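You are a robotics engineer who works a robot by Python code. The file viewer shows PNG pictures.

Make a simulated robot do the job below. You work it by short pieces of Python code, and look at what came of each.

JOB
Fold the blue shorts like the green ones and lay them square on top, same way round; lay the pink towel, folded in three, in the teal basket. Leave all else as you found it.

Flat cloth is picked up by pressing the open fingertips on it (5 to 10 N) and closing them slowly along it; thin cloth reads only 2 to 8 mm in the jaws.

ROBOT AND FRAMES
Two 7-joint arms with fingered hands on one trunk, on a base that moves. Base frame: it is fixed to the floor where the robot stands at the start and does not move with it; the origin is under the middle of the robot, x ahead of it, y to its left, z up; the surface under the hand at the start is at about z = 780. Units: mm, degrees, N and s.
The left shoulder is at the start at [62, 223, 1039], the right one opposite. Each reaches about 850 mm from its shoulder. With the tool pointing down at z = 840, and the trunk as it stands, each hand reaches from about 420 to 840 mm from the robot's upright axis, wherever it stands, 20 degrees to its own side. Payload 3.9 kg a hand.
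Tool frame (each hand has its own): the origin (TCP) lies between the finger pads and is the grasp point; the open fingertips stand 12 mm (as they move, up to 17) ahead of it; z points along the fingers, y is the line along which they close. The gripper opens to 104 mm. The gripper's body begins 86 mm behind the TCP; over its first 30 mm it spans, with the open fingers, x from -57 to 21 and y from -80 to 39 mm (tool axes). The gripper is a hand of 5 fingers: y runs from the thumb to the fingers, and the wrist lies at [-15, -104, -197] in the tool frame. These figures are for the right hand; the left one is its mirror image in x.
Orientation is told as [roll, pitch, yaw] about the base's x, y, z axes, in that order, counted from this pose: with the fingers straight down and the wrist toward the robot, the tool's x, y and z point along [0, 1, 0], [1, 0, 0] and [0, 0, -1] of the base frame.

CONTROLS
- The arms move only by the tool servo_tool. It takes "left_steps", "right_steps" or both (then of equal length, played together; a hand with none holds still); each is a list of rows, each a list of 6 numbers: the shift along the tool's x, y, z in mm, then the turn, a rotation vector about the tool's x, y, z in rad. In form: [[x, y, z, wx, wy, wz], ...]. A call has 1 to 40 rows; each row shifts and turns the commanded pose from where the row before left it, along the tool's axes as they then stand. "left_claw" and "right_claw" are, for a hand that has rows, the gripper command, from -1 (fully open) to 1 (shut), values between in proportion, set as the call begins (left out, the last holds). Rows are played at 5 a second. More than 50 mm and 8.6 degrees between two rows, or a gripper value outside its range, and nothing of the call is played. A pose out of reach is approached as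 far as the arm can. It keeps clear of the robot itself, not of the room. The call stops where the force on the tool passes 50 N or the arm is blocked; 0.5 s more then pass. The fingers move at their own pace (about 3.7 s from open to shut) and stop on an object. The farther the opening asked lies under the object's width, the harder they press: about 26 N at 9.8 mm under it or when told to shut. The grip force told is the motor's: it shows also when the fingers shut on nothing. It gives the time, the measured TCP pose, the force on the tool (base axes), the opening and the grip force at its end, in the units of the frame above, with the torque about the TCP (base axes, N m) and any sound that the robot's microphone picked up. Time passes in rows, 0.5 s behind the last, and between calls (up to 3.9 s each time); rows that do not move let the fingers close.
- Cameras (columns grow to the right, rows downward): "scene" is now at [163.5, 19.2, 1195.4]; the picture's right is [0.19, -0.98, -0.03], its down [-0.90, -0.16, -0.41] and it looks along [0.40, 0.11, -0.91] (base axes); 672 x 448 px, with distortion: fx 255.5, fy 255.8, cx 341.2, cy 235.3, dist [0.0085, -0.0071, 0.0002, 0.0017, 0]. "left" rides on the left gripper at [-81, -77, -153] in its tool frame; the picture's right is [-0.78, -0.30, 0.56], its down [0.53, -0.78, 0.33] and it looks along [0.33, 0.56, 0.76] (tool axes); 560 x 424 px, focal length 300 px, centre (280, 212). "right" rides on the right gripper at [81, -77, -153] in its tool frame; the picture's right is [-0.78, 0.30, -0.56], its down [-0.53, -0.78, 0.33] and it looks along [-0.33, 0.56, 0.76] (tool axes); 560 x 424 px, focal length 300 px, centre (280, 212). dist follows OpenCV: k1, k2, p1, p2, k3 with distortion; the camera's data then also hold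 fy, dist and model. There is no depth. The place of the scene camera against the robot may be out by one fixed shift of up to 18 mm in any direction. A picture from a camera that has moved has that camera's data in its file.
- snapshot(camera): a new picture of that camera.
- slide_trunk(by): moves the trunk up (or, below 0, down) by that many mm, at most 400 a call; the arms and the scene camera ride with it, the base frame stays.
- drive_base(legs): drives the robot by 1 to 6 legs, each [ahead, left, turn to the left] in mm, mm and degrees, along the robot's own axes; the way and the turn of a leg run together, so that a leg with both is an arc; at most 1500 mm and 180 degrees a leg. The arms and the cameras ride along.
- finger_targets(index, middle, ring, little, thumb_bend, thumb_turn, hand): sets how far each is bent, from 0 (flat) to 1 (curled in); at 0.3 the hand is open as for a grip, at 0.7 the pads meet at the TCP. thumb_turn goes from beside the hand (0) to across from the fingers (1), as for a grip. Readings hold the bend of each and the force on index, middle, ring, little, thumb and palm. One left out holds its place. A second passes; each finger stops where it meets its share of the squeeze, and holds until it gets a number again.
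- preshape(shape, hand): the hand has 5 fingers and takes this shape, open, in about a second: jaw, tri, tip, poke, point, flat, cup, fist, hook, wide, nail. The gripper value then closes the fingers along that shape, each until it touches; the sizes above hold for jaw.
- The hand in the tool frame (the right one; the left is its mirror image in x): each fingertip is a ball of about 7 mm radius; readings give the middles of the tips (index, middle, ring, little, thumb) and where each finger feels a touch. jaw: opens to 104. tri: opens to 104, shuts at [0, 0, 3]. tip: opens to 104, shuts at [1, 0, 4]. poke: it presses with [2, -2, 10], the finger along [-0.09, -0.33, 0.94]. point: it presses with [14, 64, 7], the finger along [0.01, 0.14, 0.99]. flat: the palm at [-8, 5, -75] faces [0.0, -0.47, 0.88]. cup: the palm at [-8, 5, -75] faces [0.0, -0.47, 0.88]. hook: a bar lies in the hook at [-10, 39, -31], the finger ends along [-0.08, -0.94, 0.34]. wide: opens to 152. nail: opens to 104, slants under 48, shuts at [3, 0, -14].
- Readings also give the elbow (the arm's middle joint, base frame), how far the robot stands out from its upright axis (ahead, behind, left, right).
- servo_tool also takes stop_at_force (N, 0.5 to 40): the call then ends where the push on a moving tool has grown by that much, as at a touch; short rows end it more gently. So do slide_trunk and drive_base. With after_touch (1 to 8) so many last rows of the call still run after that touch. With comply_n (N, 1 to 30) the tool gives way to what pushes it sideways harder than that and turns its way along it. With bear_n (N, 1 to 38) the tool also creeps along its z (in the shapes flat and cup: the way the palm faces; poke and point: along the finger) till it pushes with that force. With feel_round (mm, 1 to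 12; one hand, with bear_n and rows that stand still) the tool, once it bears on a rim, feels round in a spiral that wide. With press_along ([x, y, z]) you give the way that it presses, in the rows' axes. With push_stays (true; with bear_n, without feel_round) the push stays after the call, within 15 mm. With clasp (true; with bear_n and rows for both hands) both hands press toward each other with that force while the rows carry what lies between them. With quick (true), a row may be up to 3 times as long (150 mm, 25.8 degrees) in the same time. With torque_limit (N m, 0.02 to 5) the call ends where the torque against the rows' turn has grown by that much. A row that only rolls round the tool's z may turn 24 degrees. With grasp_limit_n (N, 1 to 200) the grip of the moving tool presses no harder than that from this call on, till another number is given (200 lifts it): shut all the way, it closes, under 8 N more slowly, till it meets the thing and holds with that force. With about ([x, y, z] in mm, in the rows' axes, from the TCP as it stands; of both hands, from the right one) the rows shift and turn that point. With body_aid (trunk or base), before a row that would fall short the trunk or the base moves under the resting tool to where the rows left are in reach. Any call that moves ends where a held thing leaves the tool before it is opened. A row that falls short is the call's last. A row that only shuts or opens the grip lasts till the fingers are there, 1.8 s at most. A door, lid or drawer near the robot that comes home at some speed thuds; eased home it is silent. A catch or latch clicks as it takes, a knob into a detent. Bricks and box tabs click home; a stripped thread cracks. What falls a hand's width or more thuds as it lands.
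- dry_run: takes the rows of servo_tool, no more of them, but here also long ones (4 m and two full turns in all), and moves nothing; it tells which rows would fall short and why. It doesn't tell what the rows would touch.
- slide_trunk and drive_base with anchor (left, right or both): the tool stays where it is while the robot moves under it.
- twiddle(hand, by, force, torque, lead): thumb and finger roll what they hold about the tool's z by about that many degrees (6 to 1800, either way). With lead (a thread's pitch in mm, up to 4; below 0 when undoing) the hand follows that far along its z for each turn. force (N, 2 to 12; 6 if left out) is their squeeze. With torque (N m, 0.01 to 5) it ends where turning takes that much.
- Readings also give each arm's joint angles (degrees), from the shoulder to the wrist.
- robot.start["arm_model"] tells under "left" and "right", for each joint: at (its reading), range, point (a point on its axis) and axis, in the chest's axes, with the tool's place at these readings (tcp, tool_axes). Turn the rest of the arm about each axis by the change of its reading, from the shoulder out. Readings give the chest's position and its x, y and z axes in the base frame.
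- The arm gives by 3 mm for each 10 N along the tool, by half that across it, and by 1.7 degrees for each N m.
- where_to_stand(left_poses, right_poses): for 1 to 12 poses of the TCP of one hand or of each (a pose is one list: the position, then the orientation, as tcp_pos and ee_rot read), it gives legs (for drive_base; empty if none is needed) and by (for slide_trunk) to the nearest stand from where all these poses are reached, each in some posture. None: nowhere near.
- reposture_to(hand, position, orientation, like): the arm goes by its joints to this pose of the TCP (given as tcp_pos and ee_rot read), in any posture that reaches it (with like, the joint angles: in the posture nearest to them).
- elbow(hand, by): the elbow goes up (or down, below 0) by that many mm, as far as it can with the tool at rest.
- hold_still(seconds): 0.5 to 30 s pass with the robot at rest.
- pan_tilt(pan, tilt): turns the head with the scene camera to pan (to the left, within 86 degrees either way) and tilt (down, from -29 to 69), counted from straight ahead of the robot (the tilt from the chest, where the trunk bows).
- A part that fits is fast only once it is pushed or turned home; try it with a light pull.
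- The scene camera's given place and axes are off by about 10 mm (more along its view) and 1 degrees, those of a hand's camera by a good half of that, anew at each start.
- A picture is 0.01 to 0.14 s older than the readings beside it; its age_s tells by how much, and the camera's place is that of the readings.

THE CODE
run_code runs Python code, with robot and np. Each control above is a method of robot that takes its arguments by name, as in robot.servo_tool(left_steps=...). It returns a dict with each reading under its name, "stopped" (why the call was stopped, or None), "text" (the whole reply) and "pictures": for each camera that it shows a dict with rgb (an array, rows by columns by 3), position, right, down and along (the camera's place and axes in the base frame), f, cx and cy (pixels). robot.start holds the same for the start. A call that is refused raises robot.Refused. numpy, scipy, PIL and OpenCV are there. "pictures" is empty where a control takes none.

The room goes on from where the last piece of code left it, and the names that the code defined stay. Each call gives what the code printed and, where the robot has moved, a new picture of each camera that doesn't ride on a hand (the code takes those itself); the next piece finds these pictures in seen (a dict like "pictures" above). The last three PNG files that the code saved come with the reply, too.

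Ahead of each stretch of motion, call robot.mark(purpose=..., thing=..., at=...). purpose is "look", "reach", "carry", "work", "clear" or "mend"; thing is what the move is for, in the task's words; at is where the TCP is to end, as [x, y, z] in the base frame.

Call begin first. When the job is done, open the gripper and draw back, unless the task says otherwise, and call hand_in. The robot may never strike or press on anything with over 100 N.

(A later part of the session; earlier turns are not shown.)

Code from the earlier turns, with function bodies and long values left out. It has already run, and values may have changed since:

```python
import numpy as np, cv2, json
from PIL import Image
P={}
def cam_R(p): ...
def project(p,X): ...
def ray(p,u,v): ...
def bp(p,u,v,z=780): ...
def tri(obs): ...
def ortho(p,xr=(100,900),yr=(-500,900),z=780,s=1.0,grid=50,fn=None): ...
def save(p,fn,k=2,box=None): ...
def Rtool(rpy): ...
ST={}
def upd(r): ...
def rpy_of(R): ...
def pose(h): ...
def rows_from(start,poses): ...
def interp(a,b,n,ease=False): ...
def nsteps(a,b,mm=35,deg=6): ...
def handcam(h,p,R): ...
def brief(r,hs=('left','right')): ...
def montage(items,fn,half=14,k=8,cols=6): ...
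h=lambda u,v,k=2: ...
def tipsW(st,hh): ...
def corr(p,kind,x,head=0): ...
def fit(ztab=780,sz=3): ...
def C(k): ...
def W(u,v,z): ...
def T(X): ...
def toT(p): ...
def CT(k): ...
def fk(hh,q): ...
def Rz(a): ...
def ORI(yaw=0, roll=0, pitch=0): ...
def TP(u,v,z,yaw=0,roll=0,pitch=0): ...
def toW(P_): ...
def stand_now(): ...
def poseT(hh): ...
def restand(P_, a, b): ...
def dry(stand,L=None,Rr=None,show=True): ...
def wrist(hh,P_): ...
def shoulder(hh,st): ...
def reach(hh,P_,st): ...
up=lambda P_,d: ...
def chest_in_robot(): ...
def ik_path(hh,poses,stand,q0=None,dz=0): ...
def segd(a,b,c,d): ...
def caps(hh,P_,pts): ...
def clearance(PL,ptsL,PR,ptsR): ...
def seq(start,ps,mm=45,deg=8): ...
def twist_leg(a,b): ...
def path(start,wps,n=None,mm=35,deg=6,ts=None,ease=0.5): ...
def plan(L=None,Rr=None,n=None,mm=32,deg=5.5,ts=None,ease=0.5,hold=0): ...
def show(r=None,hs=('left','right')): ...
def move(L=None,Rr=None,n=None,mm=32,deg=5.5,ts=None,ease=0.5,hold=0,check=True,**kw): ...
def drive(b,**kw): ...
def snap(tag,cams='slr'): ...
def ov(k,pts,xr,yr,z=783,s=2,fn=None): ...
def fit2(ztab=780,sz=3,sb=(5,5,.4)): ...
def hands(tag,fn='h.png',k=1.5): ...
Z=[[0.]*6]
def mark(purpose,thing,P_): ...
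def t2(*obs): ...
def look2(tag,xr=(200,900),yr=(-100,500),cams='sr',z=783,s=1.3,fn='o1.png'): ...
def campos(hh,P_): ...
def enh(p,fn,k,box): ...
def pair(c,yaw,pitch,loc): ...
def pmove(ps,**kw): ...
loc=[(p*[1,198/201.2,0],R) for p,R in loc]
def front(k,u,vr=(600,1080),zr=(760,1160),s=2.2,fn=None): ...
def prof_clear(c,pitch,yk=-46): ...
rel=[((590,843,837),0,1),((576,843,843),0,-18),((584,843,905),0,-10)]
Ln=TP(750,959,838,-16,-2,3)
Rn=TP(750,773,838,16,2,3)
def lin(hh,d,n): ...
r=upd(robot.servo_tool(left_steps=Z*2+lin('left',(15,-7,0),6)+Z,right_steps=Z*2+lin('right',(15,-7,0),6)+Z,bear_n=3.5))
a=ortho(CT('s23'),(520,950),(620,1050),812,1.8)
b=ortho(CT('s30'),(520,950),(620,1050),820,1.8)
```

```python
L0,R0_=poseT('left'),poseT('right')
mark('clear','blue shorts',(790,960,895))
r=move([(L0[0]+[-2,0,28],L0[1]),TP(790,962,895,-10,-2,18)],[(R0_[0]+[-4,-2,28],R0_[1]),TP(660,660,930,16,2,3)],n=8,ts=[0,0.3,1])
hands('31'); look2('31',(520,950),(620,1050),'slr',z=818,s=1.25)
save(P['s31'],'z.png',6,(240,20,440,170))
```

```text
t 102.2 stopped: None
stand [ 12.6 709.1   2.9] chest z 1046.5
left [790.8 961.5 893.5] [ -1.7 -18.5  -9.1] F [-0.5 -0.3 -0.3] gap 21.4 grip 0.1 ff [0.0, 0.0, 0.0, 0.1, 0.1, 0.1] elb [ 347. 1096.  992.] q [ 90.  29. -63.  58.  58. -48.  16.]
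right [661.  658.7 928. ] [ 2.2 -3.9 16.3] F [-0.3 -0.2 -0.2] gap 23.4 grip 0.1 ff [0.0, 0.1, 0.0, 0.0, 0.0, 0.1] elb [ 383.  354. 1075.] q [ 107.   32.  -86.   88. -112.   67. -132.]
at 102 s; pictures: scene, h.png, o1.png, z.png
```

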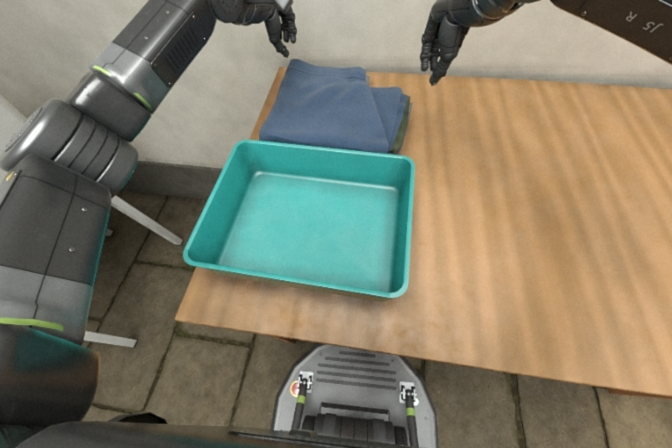

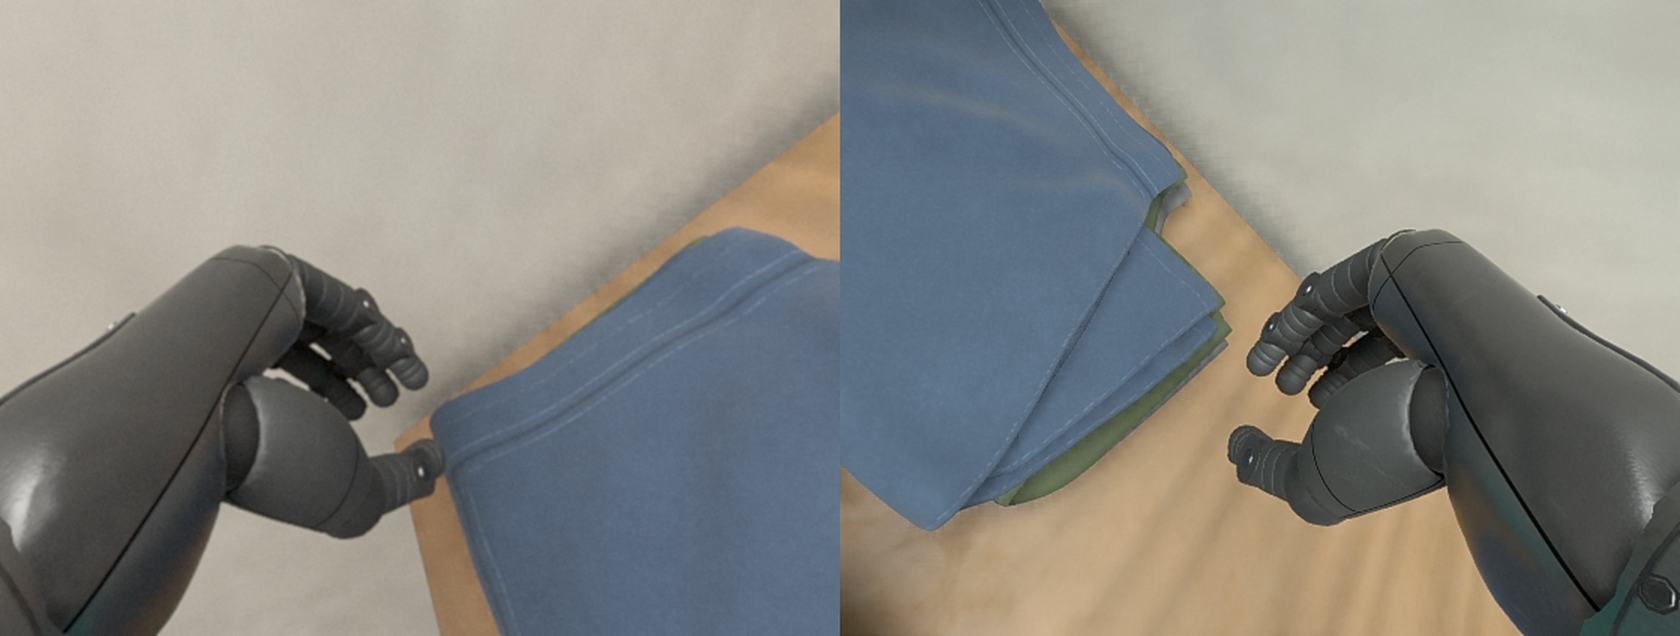

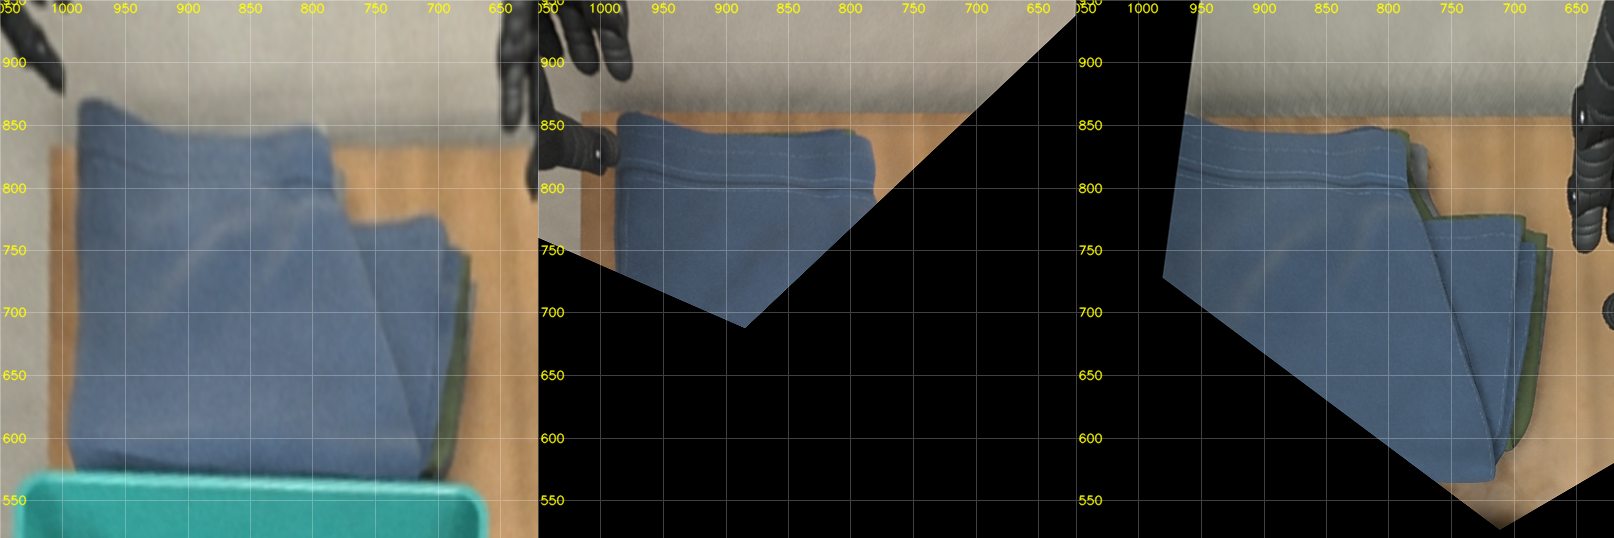

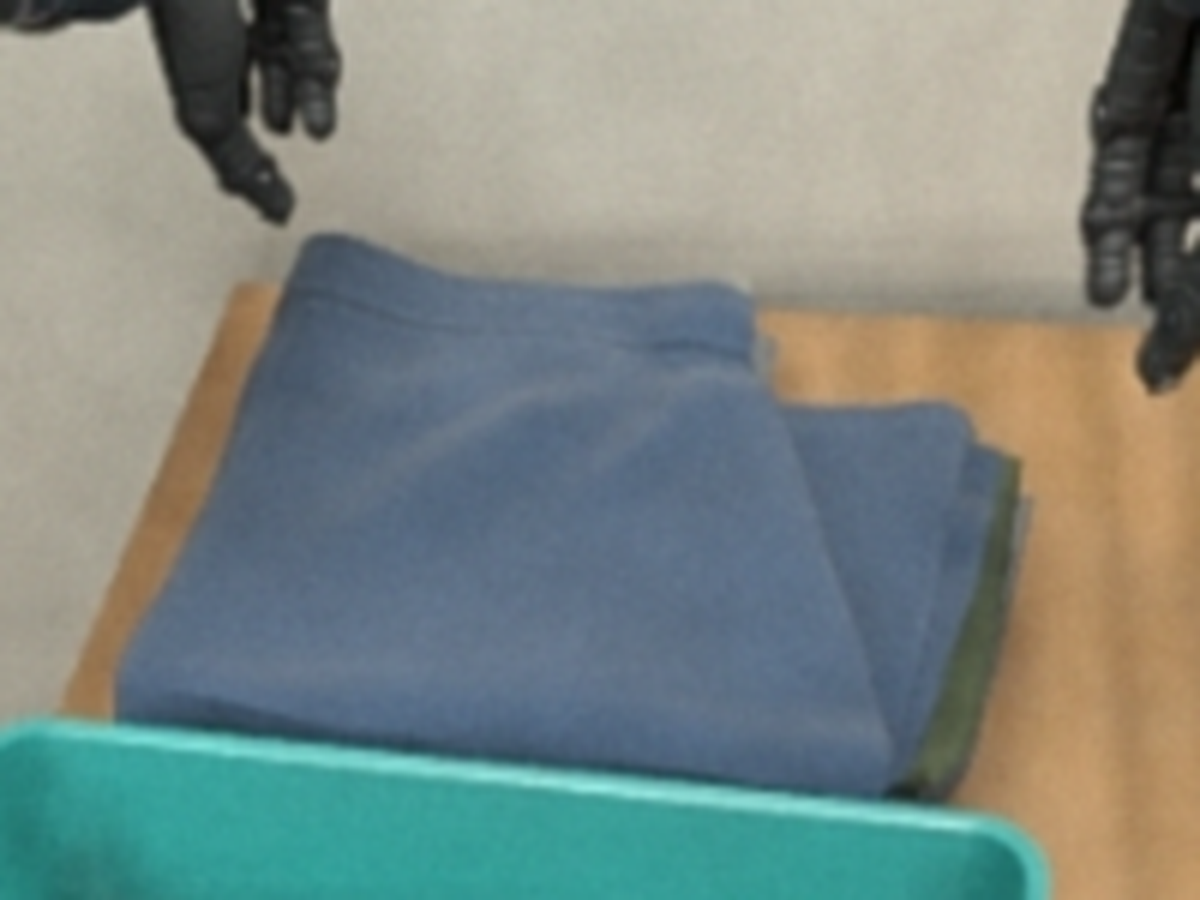

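```python
def mkloc(half,yw=12,rl=2): return [(np.array([0,half,0.]),ORI(-yw,-rl,1)),(np.array([0,-half,0.]),ORI(yw,rl,1))]
def pdry(st,ps,lc=None):
    q=[pair(*p,lc or loc) for p in ps]; t=dry(st,[a[0] for a in q],[a[1] for a in q])
    print([[round(reach(hh,p[i],st)) for p in q] for i,hh in enumerate(('left','right'))])
loc=mkloc(99,11)
SE=(-128,-85,-3); SF=(-18,-85,-3)
pdry(SE,[((291,-153,915),0,0),((291,-153,795),0,0),((340,-153,870),0,-8)])
pdry(SF,[((450,-155,870),0,-12),((515,-157,802),0,-15),((630,-157,802),0,2),((739,-160,795),0,0),((595,-158,900),0,10),((475,-155,806),0,15),((375,-155,808),0,-12),((462,-155,798),0,0)])
now=stand_now(); q=pair((291,-153,915),0,0,loc)
mark('reach','pink towel, near end',q[0])
r=move([restand(q[0],SE,now)],[restand(q[1],SE,now)],left_claw=0.22,right_claw=0.22,mm=36)
if r and not r['stopped']:
    snap('32'); drive(SE); hands('33')
    ortho(CT('s33'),(150,950),(-500,200),784,1.3,fn='o1.png')
    save(P['s32'],'z.png',2)
```

```text
(-128, -85, -3) every row is in reach
[[291, 287, 353], [275, 270, 345]]
(-18, -85, -3) every row is in reach
[[367, 437, 490, 602, 433, 316, 299, 341], [359, 434, 490, 605, 429, 302, 283, 330]]
t 105.8 stopped: None
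stand [ 12.6 709.1   2.9] chest z 1046.1
left [425.1 783.2 917.3] [-1.9 -1.3 -5.3] F [-0.1  0.1 -0.1] gap 40.4 grip 0.1 ff [0.0, 0.0, 0.1, 0.0, 0.0, 0.0] elb [ 346. 1107. 1033.] q [  98.   31.  -71.  133.   61. -102.   85.]
right [446.  586.1 916.4] [ 1.9 -1.3 16.7] F [ 0.6 -0.4 -0.3] gap 41.1 grip 0.0 ff [0.1, 0.0, 0.0, 0.1, 0.0, 0.0] elb [ 293.  239. 1071.] q [ 109.   57.  -82.  137. -111.   80. -112.]
t 110.3 stopped: None
stand [-120.8  -88.6   -2.8] chest z 1046.1
left [294.3 -59.6 917. ] [ -2.   -1.3 -11.1] F [-0.4  0.5  0.1] gap 40.4 grip 0.1 ff [0.0, 0.0, 0.0, 0.1, 0.0, 0.0] elb [ 247.  270. 1033.] q [  98.   31.  -71.  133.   61. -102.   85.]
right [ 295.1 -258.3  916.2] [ 1.9 -1.3 10.9] F [ 0.1 -0.1 -0.5] gap 41.1 grip 0.1 ff [0.0, 0.0, 0.0, 0.0, 0.1, 0.0] elb [ 108. -589. 1071.] q [ 109.   57.  -82.  137. -111.   80. -112.]
at 110 s; pictures: scene, h.png, o1.png, z.png
```

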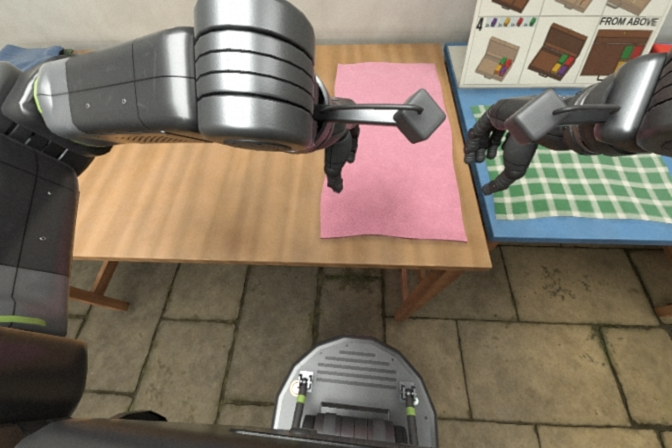

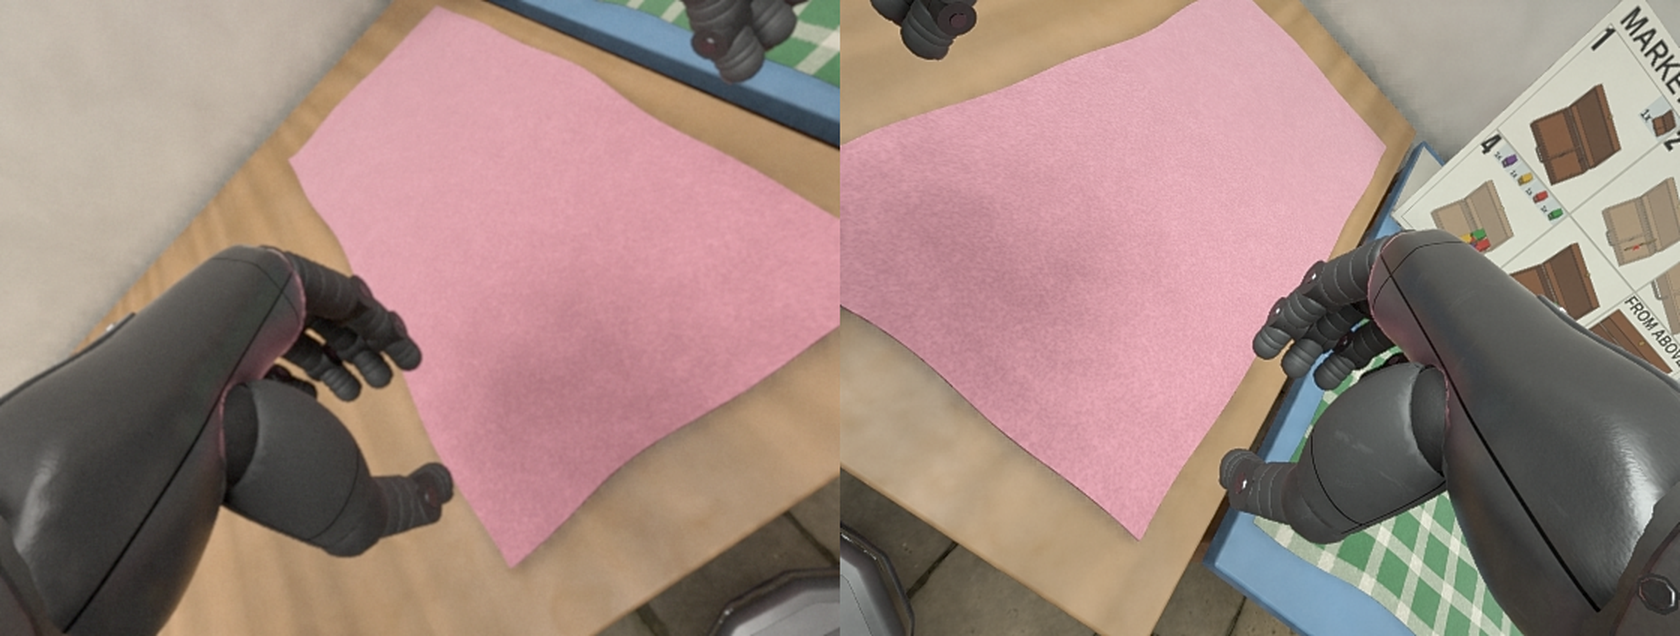

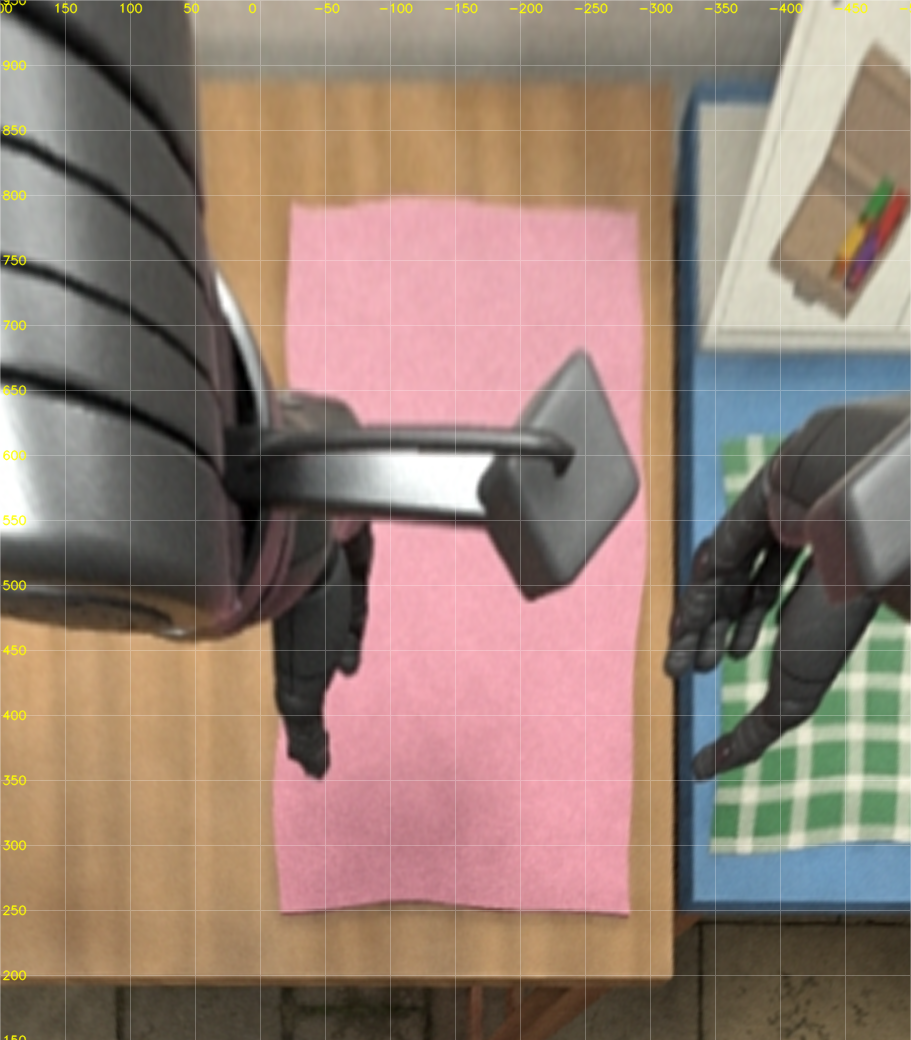

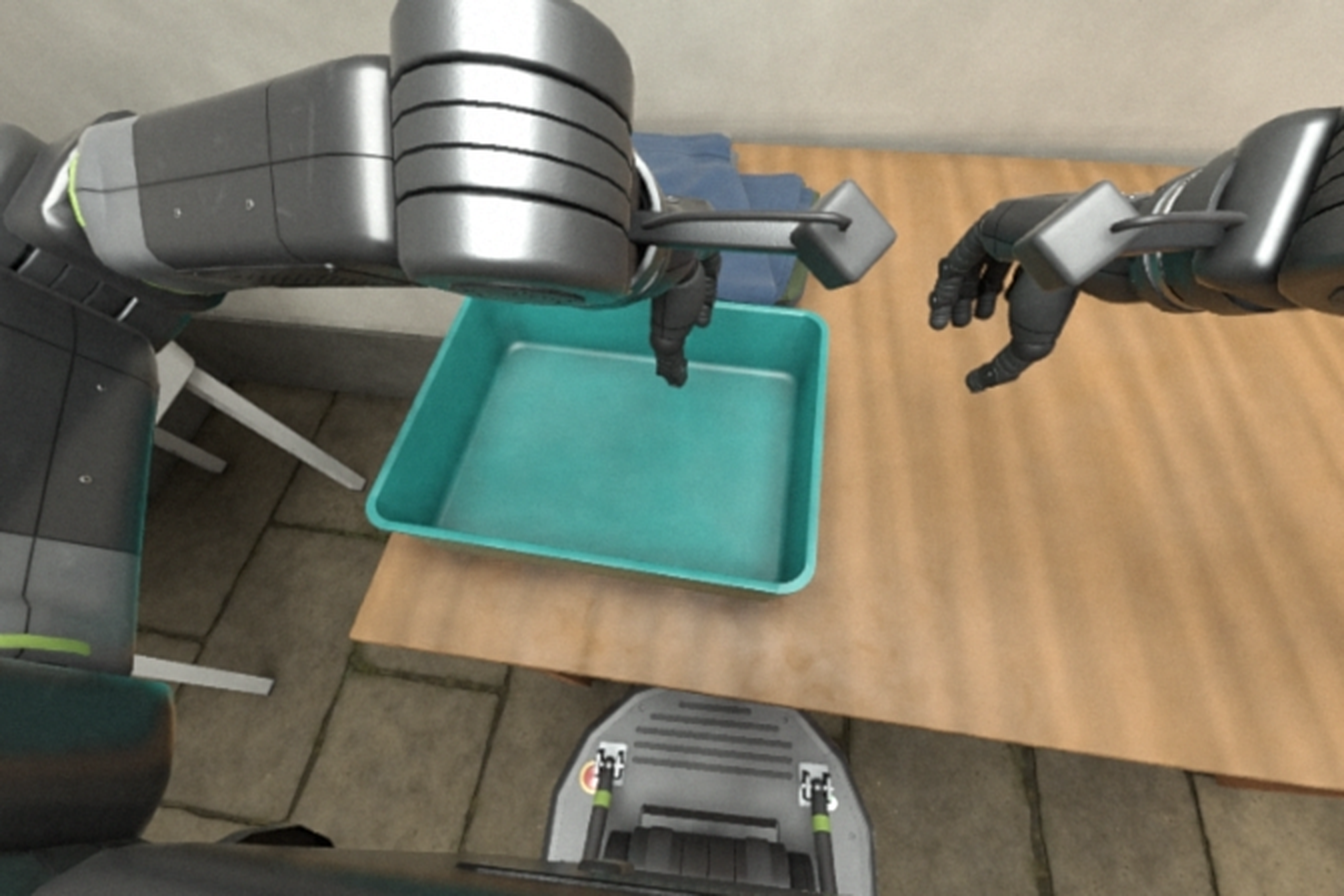

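```python
look2('33',(200,850),(-350,50),'slr',z=784,s=1.3)
print('leg',bp(CT('s33'),399,319,0).round(),bp(CT('s33'),395,317,0).round())
print('card',bp(CT('s33'),459.5,87,782).round(),t2(('s33',459.5,87),('r33',368,144)))
print('NL',t2(('s33',321,238),('l33',341.5,379)),'NR',t2(('s33',467.5,241),('r33',200,360)))
print('FL',t2(('s33',337,65),('l33',192,107)),'FR',t2(('s33',435,64),('r33',363,97),('l33',291,4)))
```

```text
leg [ 226. -291.    0.] [ 235. -274.    0.]
card [ 686. -343.  782.] (array([ 665.4, -335. ,  797.3]), [[0.6, -0.5], [-1.0, 0.1]])
NL (array([247.1, -17.5, 784.5]), [[-0.1, -0.1], [0.3, 0.0]]) NR (array([ 250. , -286.7,  778.4]), [[-0.5, -0.1], [0.5, 0.9]])
FL (array([780.5, -23.7, 787.3]), [[0.2, -0.3], [0.1, 0.5]]) FR (array([ 751.4, -281.1,  802.5]), [[-0.7, -0.2], [-1.9, 1.1], [0.0, -2.9]])
at 110 s; pictures: o1.png
```

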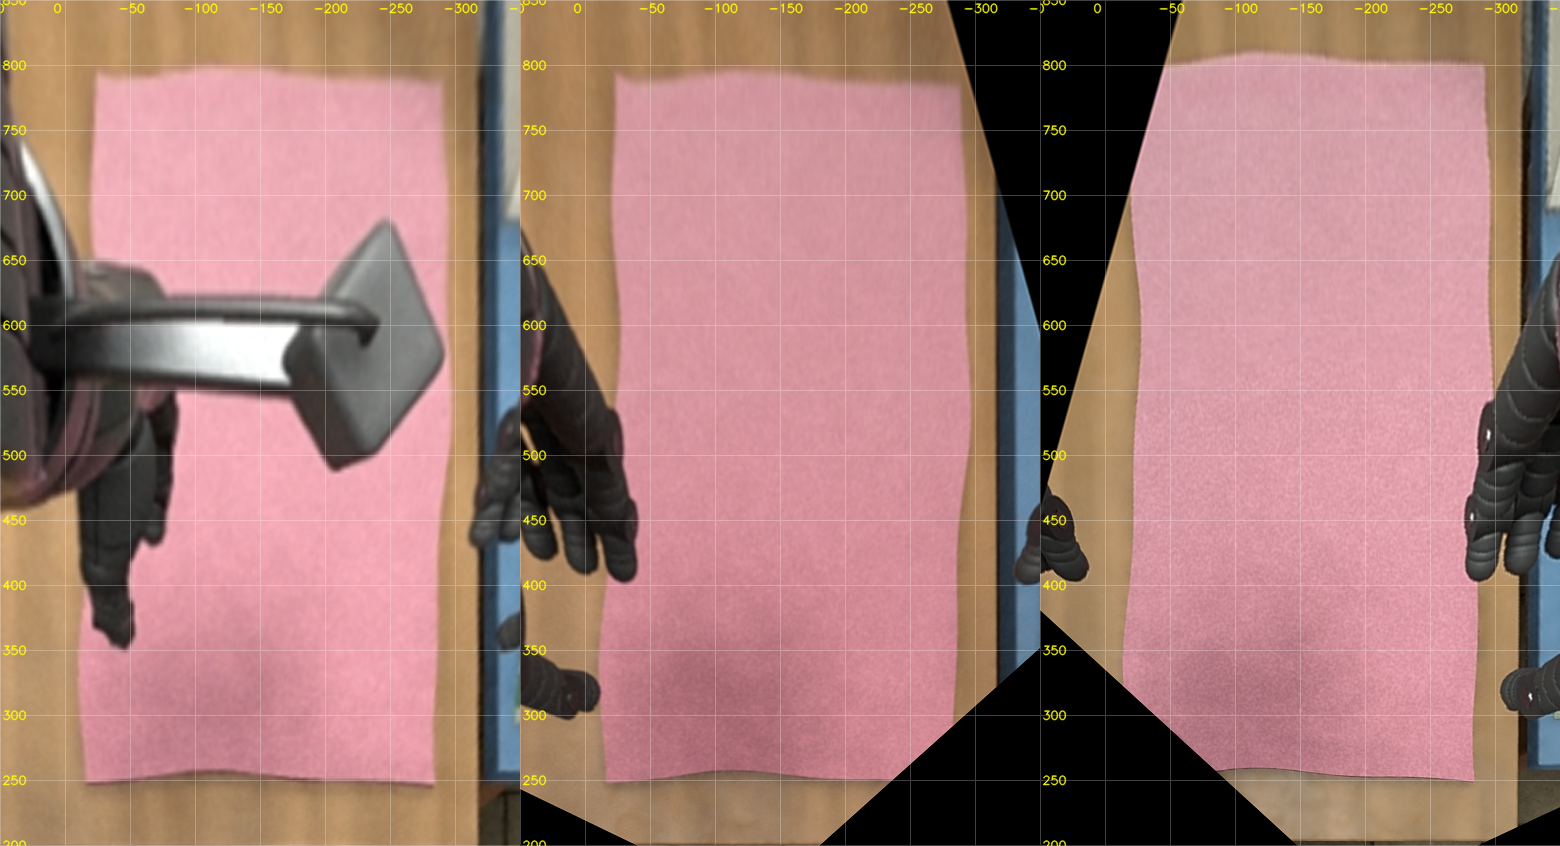

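```python
mark('reach','pink towel, near end',(289,-51,795))
r=pmove([((289,-150,806),0,0)],n=6)
if r and not r['stopped']:
    mark('work','pink towel, pinch the near end',(289,-51,795))
    r=upd(robot.servo_tool(left_steps=Z*6,right_steps=Z*6,bear_n=7)); show(r)
    snap('34')
    r=upd(robot.servo_tool(left_steps=Z*10,right_steps=Z*10,left_claw=1,right_claw=1,bear_n=7)); show(r)
    print(ST['left_fingertips'],ST['right_fingertips'])
    hands('35'); Image.fromarray(np.hstack([P['l34']['rgb'],P['r34']['rgb']])).save('h2.png')
```

```text
t 112.7 stopped: None
stand [-120.8  -88.7   -2.8] chest z 1045.2
left [289.5 -51.  805.9] [ -1.9  -1.3 -11.2] F [-0.2  0.2  0.2] gap 40.4 grip 0.0 ff [0.0, 0.0, 0.0, 0.0, 0.0, 0.0] elb [228. 290. 967.] q [ 85.  35. -84. 136.  41. -94.  87.]
right [ 288.7 -249.9  805.8] [ 1.9 -1.3 10.9] F [ 0.3 -0.3  0. ] gap 41.1 grip 0.2 ff [0.0, 0.1, 0.1, 0.0, 0.0, 0.0] elb [ 115. -586. 1013.] q [  93.   56.  -91.  139. -135.   75. -104.]
t 114.4 stopped: None
stand [-120.8  -88.7   -2.8] chest z 1045.4
left [289.5 -51.  794.4] [ -2.   -1.4 -11.2] F [-0.5  0.1  6.8] gap 41.0 grip 0.0 ff [0.0, 0.1, 0.1, 0.1, 0.0, 0.0] elb [225. 291. 960.] q [ 84.  36. -85. 135.  39. -93.  87.]
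right [ 289.2 -249.1  794.4] [ 1.9 -1.3 10.9] F [-0.4 -1.1  8.3] gap 41.2 grip 0.0 ff [0.0, 0.0, 0.0, 0.1, 0.0, 0.1] elb [ 115. -585. 1007.] q [  92.   56.  -92.  138. -137.   74. -104.]
t 118.6 stopped: None
stand [-120.8  -88.7   -2.8] chest z 1045.3
left [289.2 -52.6 794.8] [ -2.1  -1.4 -11.2] F [-1.7 -2.9  6.1] gap 0.0 grip 25.9 ff [0.0, 0.0, 0.0, 0.1, 0.0, 0.0] elb [226. 291. 960.] q [ 84.  35. -85. 135.  39. -93.  87.]
right [ 288.9 -248.9  795.9] [ 2.  -1.6 10.9] F [-0.3  0.7  8. ] gap 0.0 grip 25.4 ff [0.1, 0.0, 0.0, 0.0, 0.0, 0.1] elb [ 115. -585. 1007.] q [  92.   56.  -92.  139. -137.   74. -104.]
[[-7.0, 2.5, 4.5], [12.5, 1.8, 2.9], [27.0, 0.2, 0.9], [42.4, 2.3, -11.4], [-0.1, -11.2, 3.4]] [[5.5, 1.7, 3.5], [-8.7, 3.9, 3.4], [-28.0, 0.4, 0.0], [-42.9, 1.5, -11.6], [1.0, -11.5, 1.9]]
at 119 s; pictures: scene, h.png, h2.png
```

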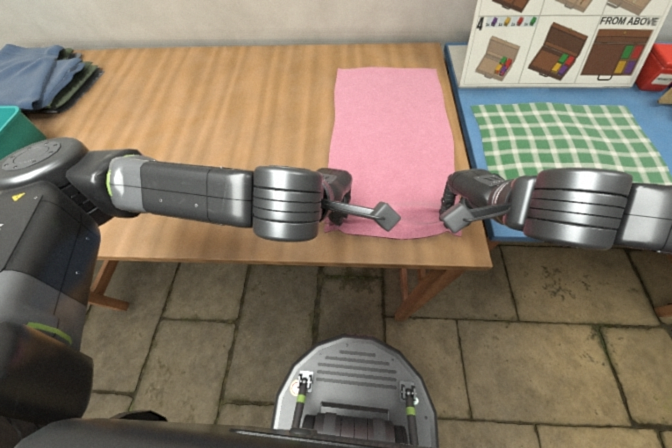

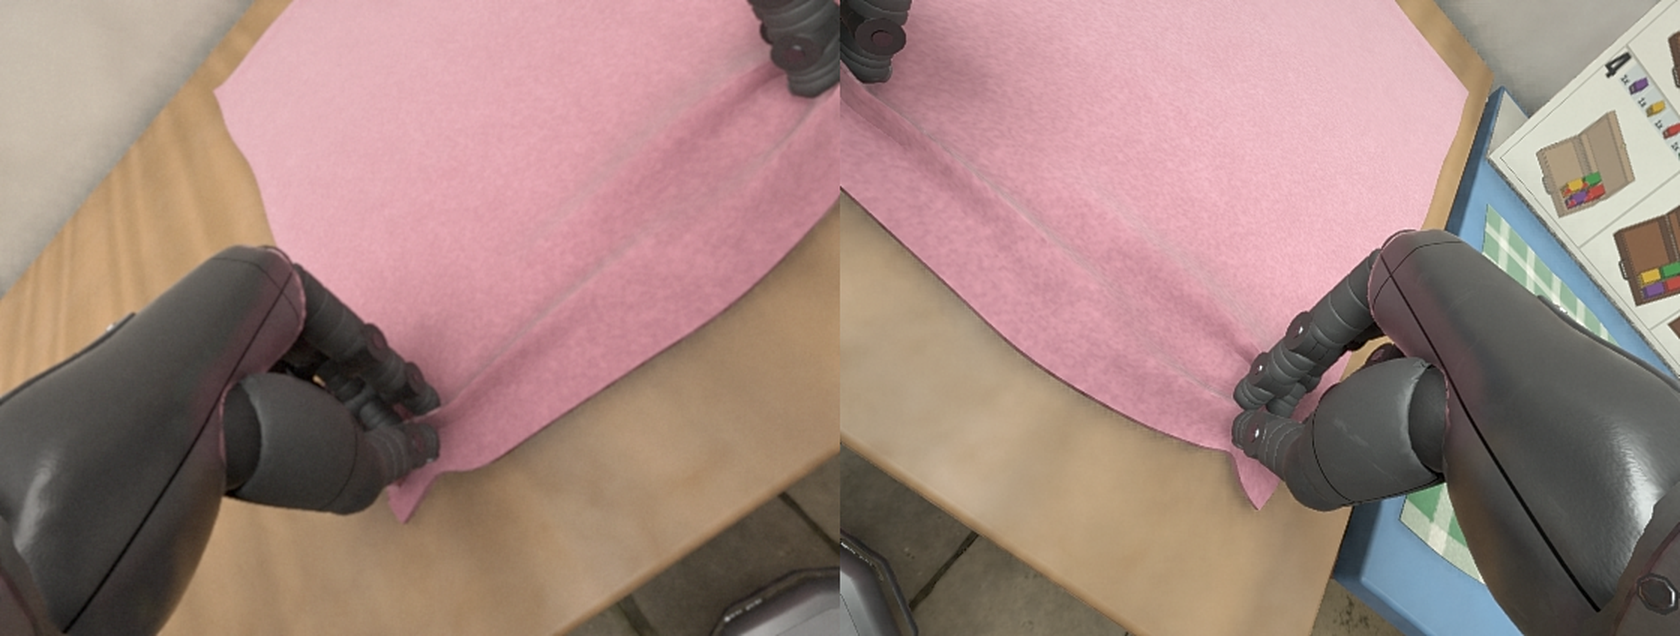

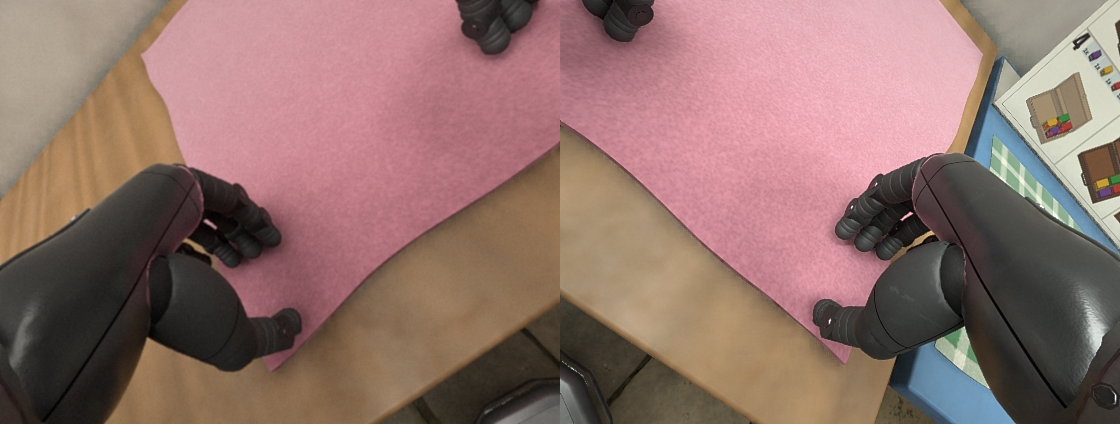

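```python
def relock():
    L0,R0_=poseT('left'),poseT('right'); c=(L0[0]+R0_[0])/2; d=L0[0]-R0_[0]; yw=np.degrees(np.arctan2(-d[0],d[1])); M=Rz(yw).T
    return c,yw,[(M@(L0[0]-c)*[1,1,0],M@L0[1]),(M@(R0_[0]-c)*[1,1,0],M@R0_[1])]
c0,yaw0,loc=relock(); print(c0,yaw0)
mark('work','pink towel, fold the near third over',(515,-57,802))
r=pmove([((293,c0[1],822),yaw0,-2),((326,c0[1]-1,866),yaw0,-9)],n=7,ts=[0,0.4,1])
hands('36'); look2('36',(200,850),(-350,50),'slr',z=784,s=1.3)
```

```text
[ 289.07095712 -150.72321238  795.35      ] -0.07138172706640902
t 120.6 stopped: None
stand [-120.8  -88.7   -2.8] chest z 1046.8
left [326.  -52.5 863.2] [ -3.6   7.5 -11.2] F [-0.1 -1.5 -0.1] gap 0.0 grip 26.0 ff [0.0, 0.1, 0.0, 0.0, 0.0, 0.0] elb [ 237.  285. 1004.] q [ 92.  34. -74. 123.  62. -93.  77.]
right [ 326.3 -249.2  862.3] [ 3.8  7.4 11.2] F [-0.1  0.9 -0.4] gap 0.0 grip 26.0 ff [0.0, 0.0, 0.1, 0.0, 0.0, 0.0] elb [ 136. -571. 1046.] q [ 101.   52.  -85.  125. -110.   77. -117.]
at 121 s; pictures: scene, h.png, o1.png
```

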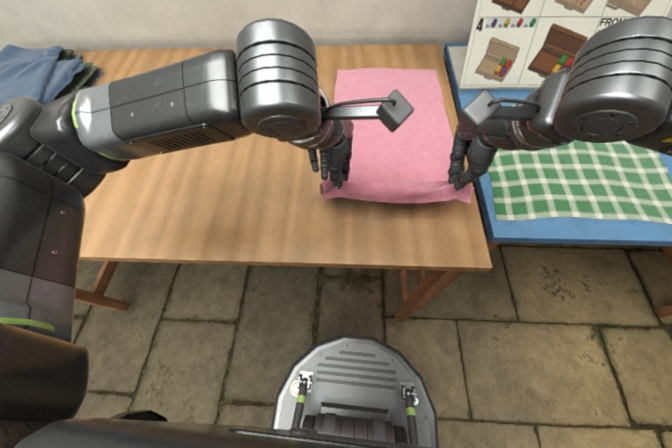

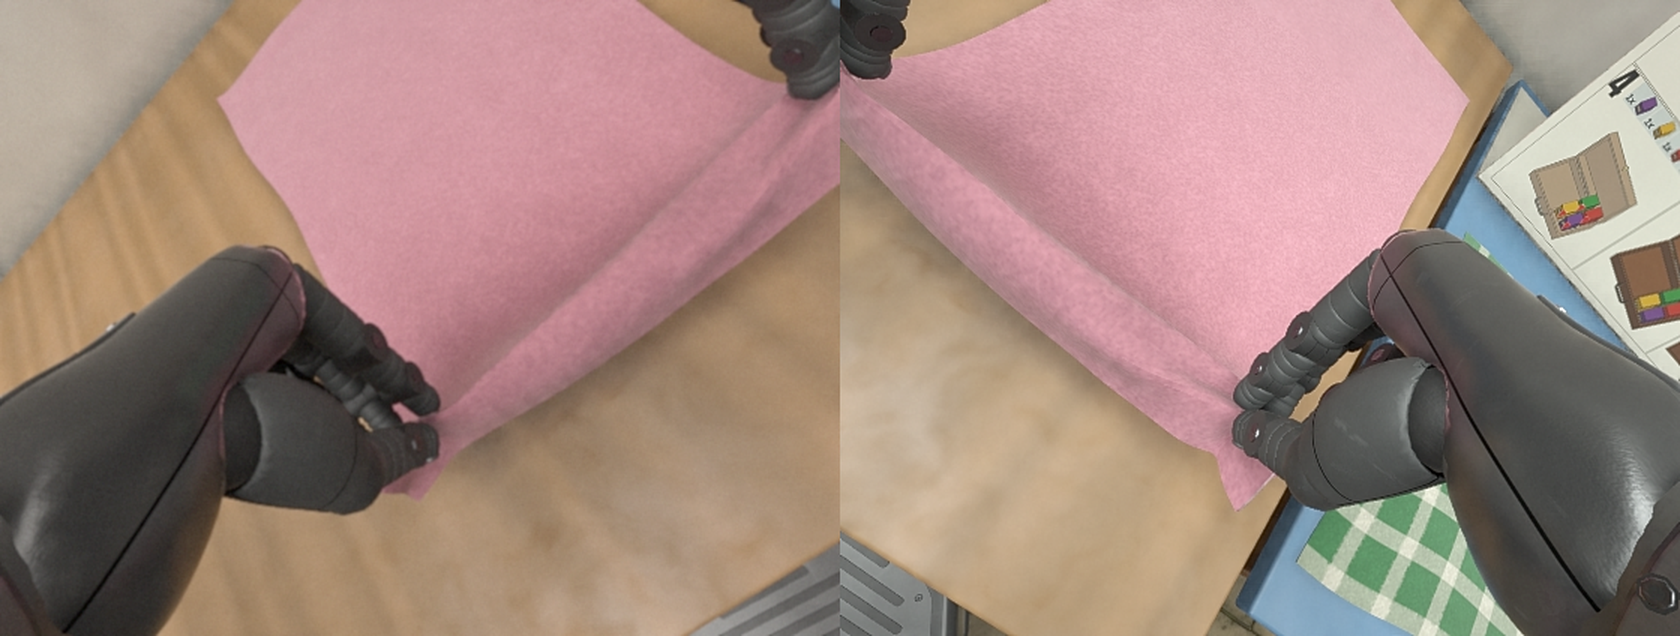

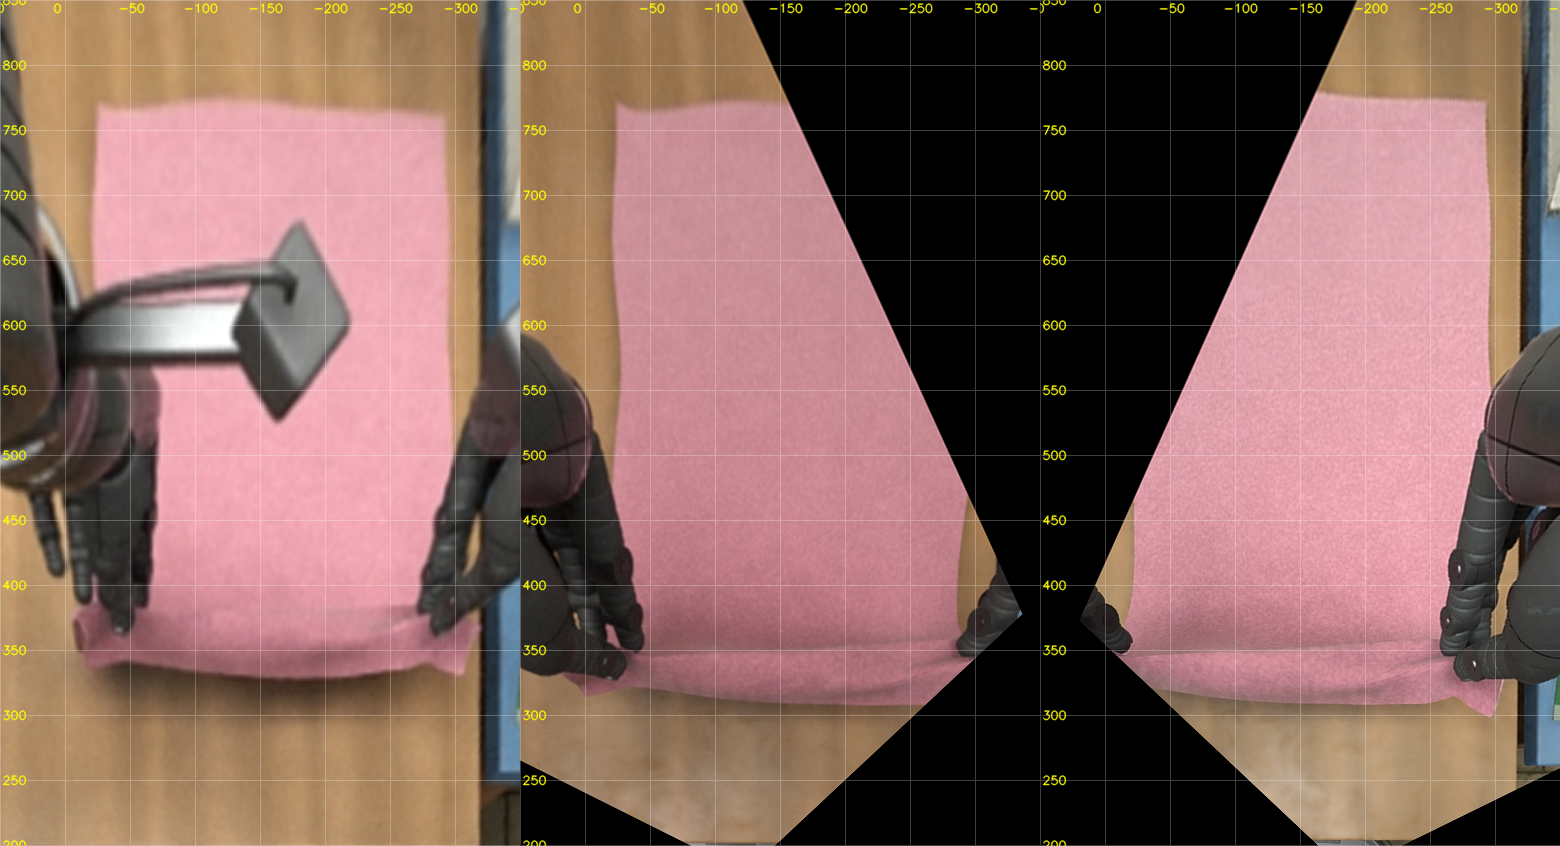

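```python
now=stand_now(); SF=(now[0]+100,now[1],now[2])
drive(SF)
c0,yaw0,_=relock(); print(c0,yaw0)
r=pmove([((466,-153,842),-0.5,-17),((499,-154,803),-0.5,-22)],n=7)
hands('37'); look2('37',(300,850),(-350,50),'slr',z=786,s=1.3)
```

```text
t 122.4 stopped: None
stand [-21.9 -91.4  -2.6] chest z 1046.8
left [426.  -52.  862.9] [ -3.6   7.5 -11.2] F [-0.2 -1.4 -0.1] gap 0.0 grip 25.9 ff [0.0, 0.1, 0.0, 0.1, 0.0, 0.0] elb [ 337.  285. 1004.] q [ 92.  34. -74. 123.  62. -93.  77.]
right [ 426.3 -248.8  862. ] [ 3.8  7.4 11.2] F [-0.   0.9 -0.5] gap 0.0 grip 25.9 ff [0.0, 0.0, 0.0, 0.0, 0.0, 0.1] elb [ 237. -569. 1046.] q [ 101.   52.  -85.  125. -110.   77. -117.]
[ 426.14379206 -150.40631964  862.45      ] 0.09752329988563202
t 124.3 stopped: None
stand [-21.9 -91.4  -2.6] chest z 1046.8
left [500.1 -56.2 802.5] [ -6.7  20.  -12.5] F [-0.5 -0.9  0.6] gap 0.0 grip 26.1 ff [0.0, 0.0, 0.0, 0.1, 0.0, 0.1] elb [345. 258. 975.] q [ 87.  29. -75.  97.  68. -85.  58.]
right [ 498.7 -251.9  802.9] [ 6.2 20.  11. ] F [-0.4 -0.2  0.7] gap 0.0 grip 25.2 ff [0.1, 0.0, 0.0, 0.0, 0.1, 0.0] elb [ 279. -527. 1021.] q [  96.   41.  -87.   98. -102.   75. -133.]
at 124 s; pictures: scene, h.png, o1.png
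```

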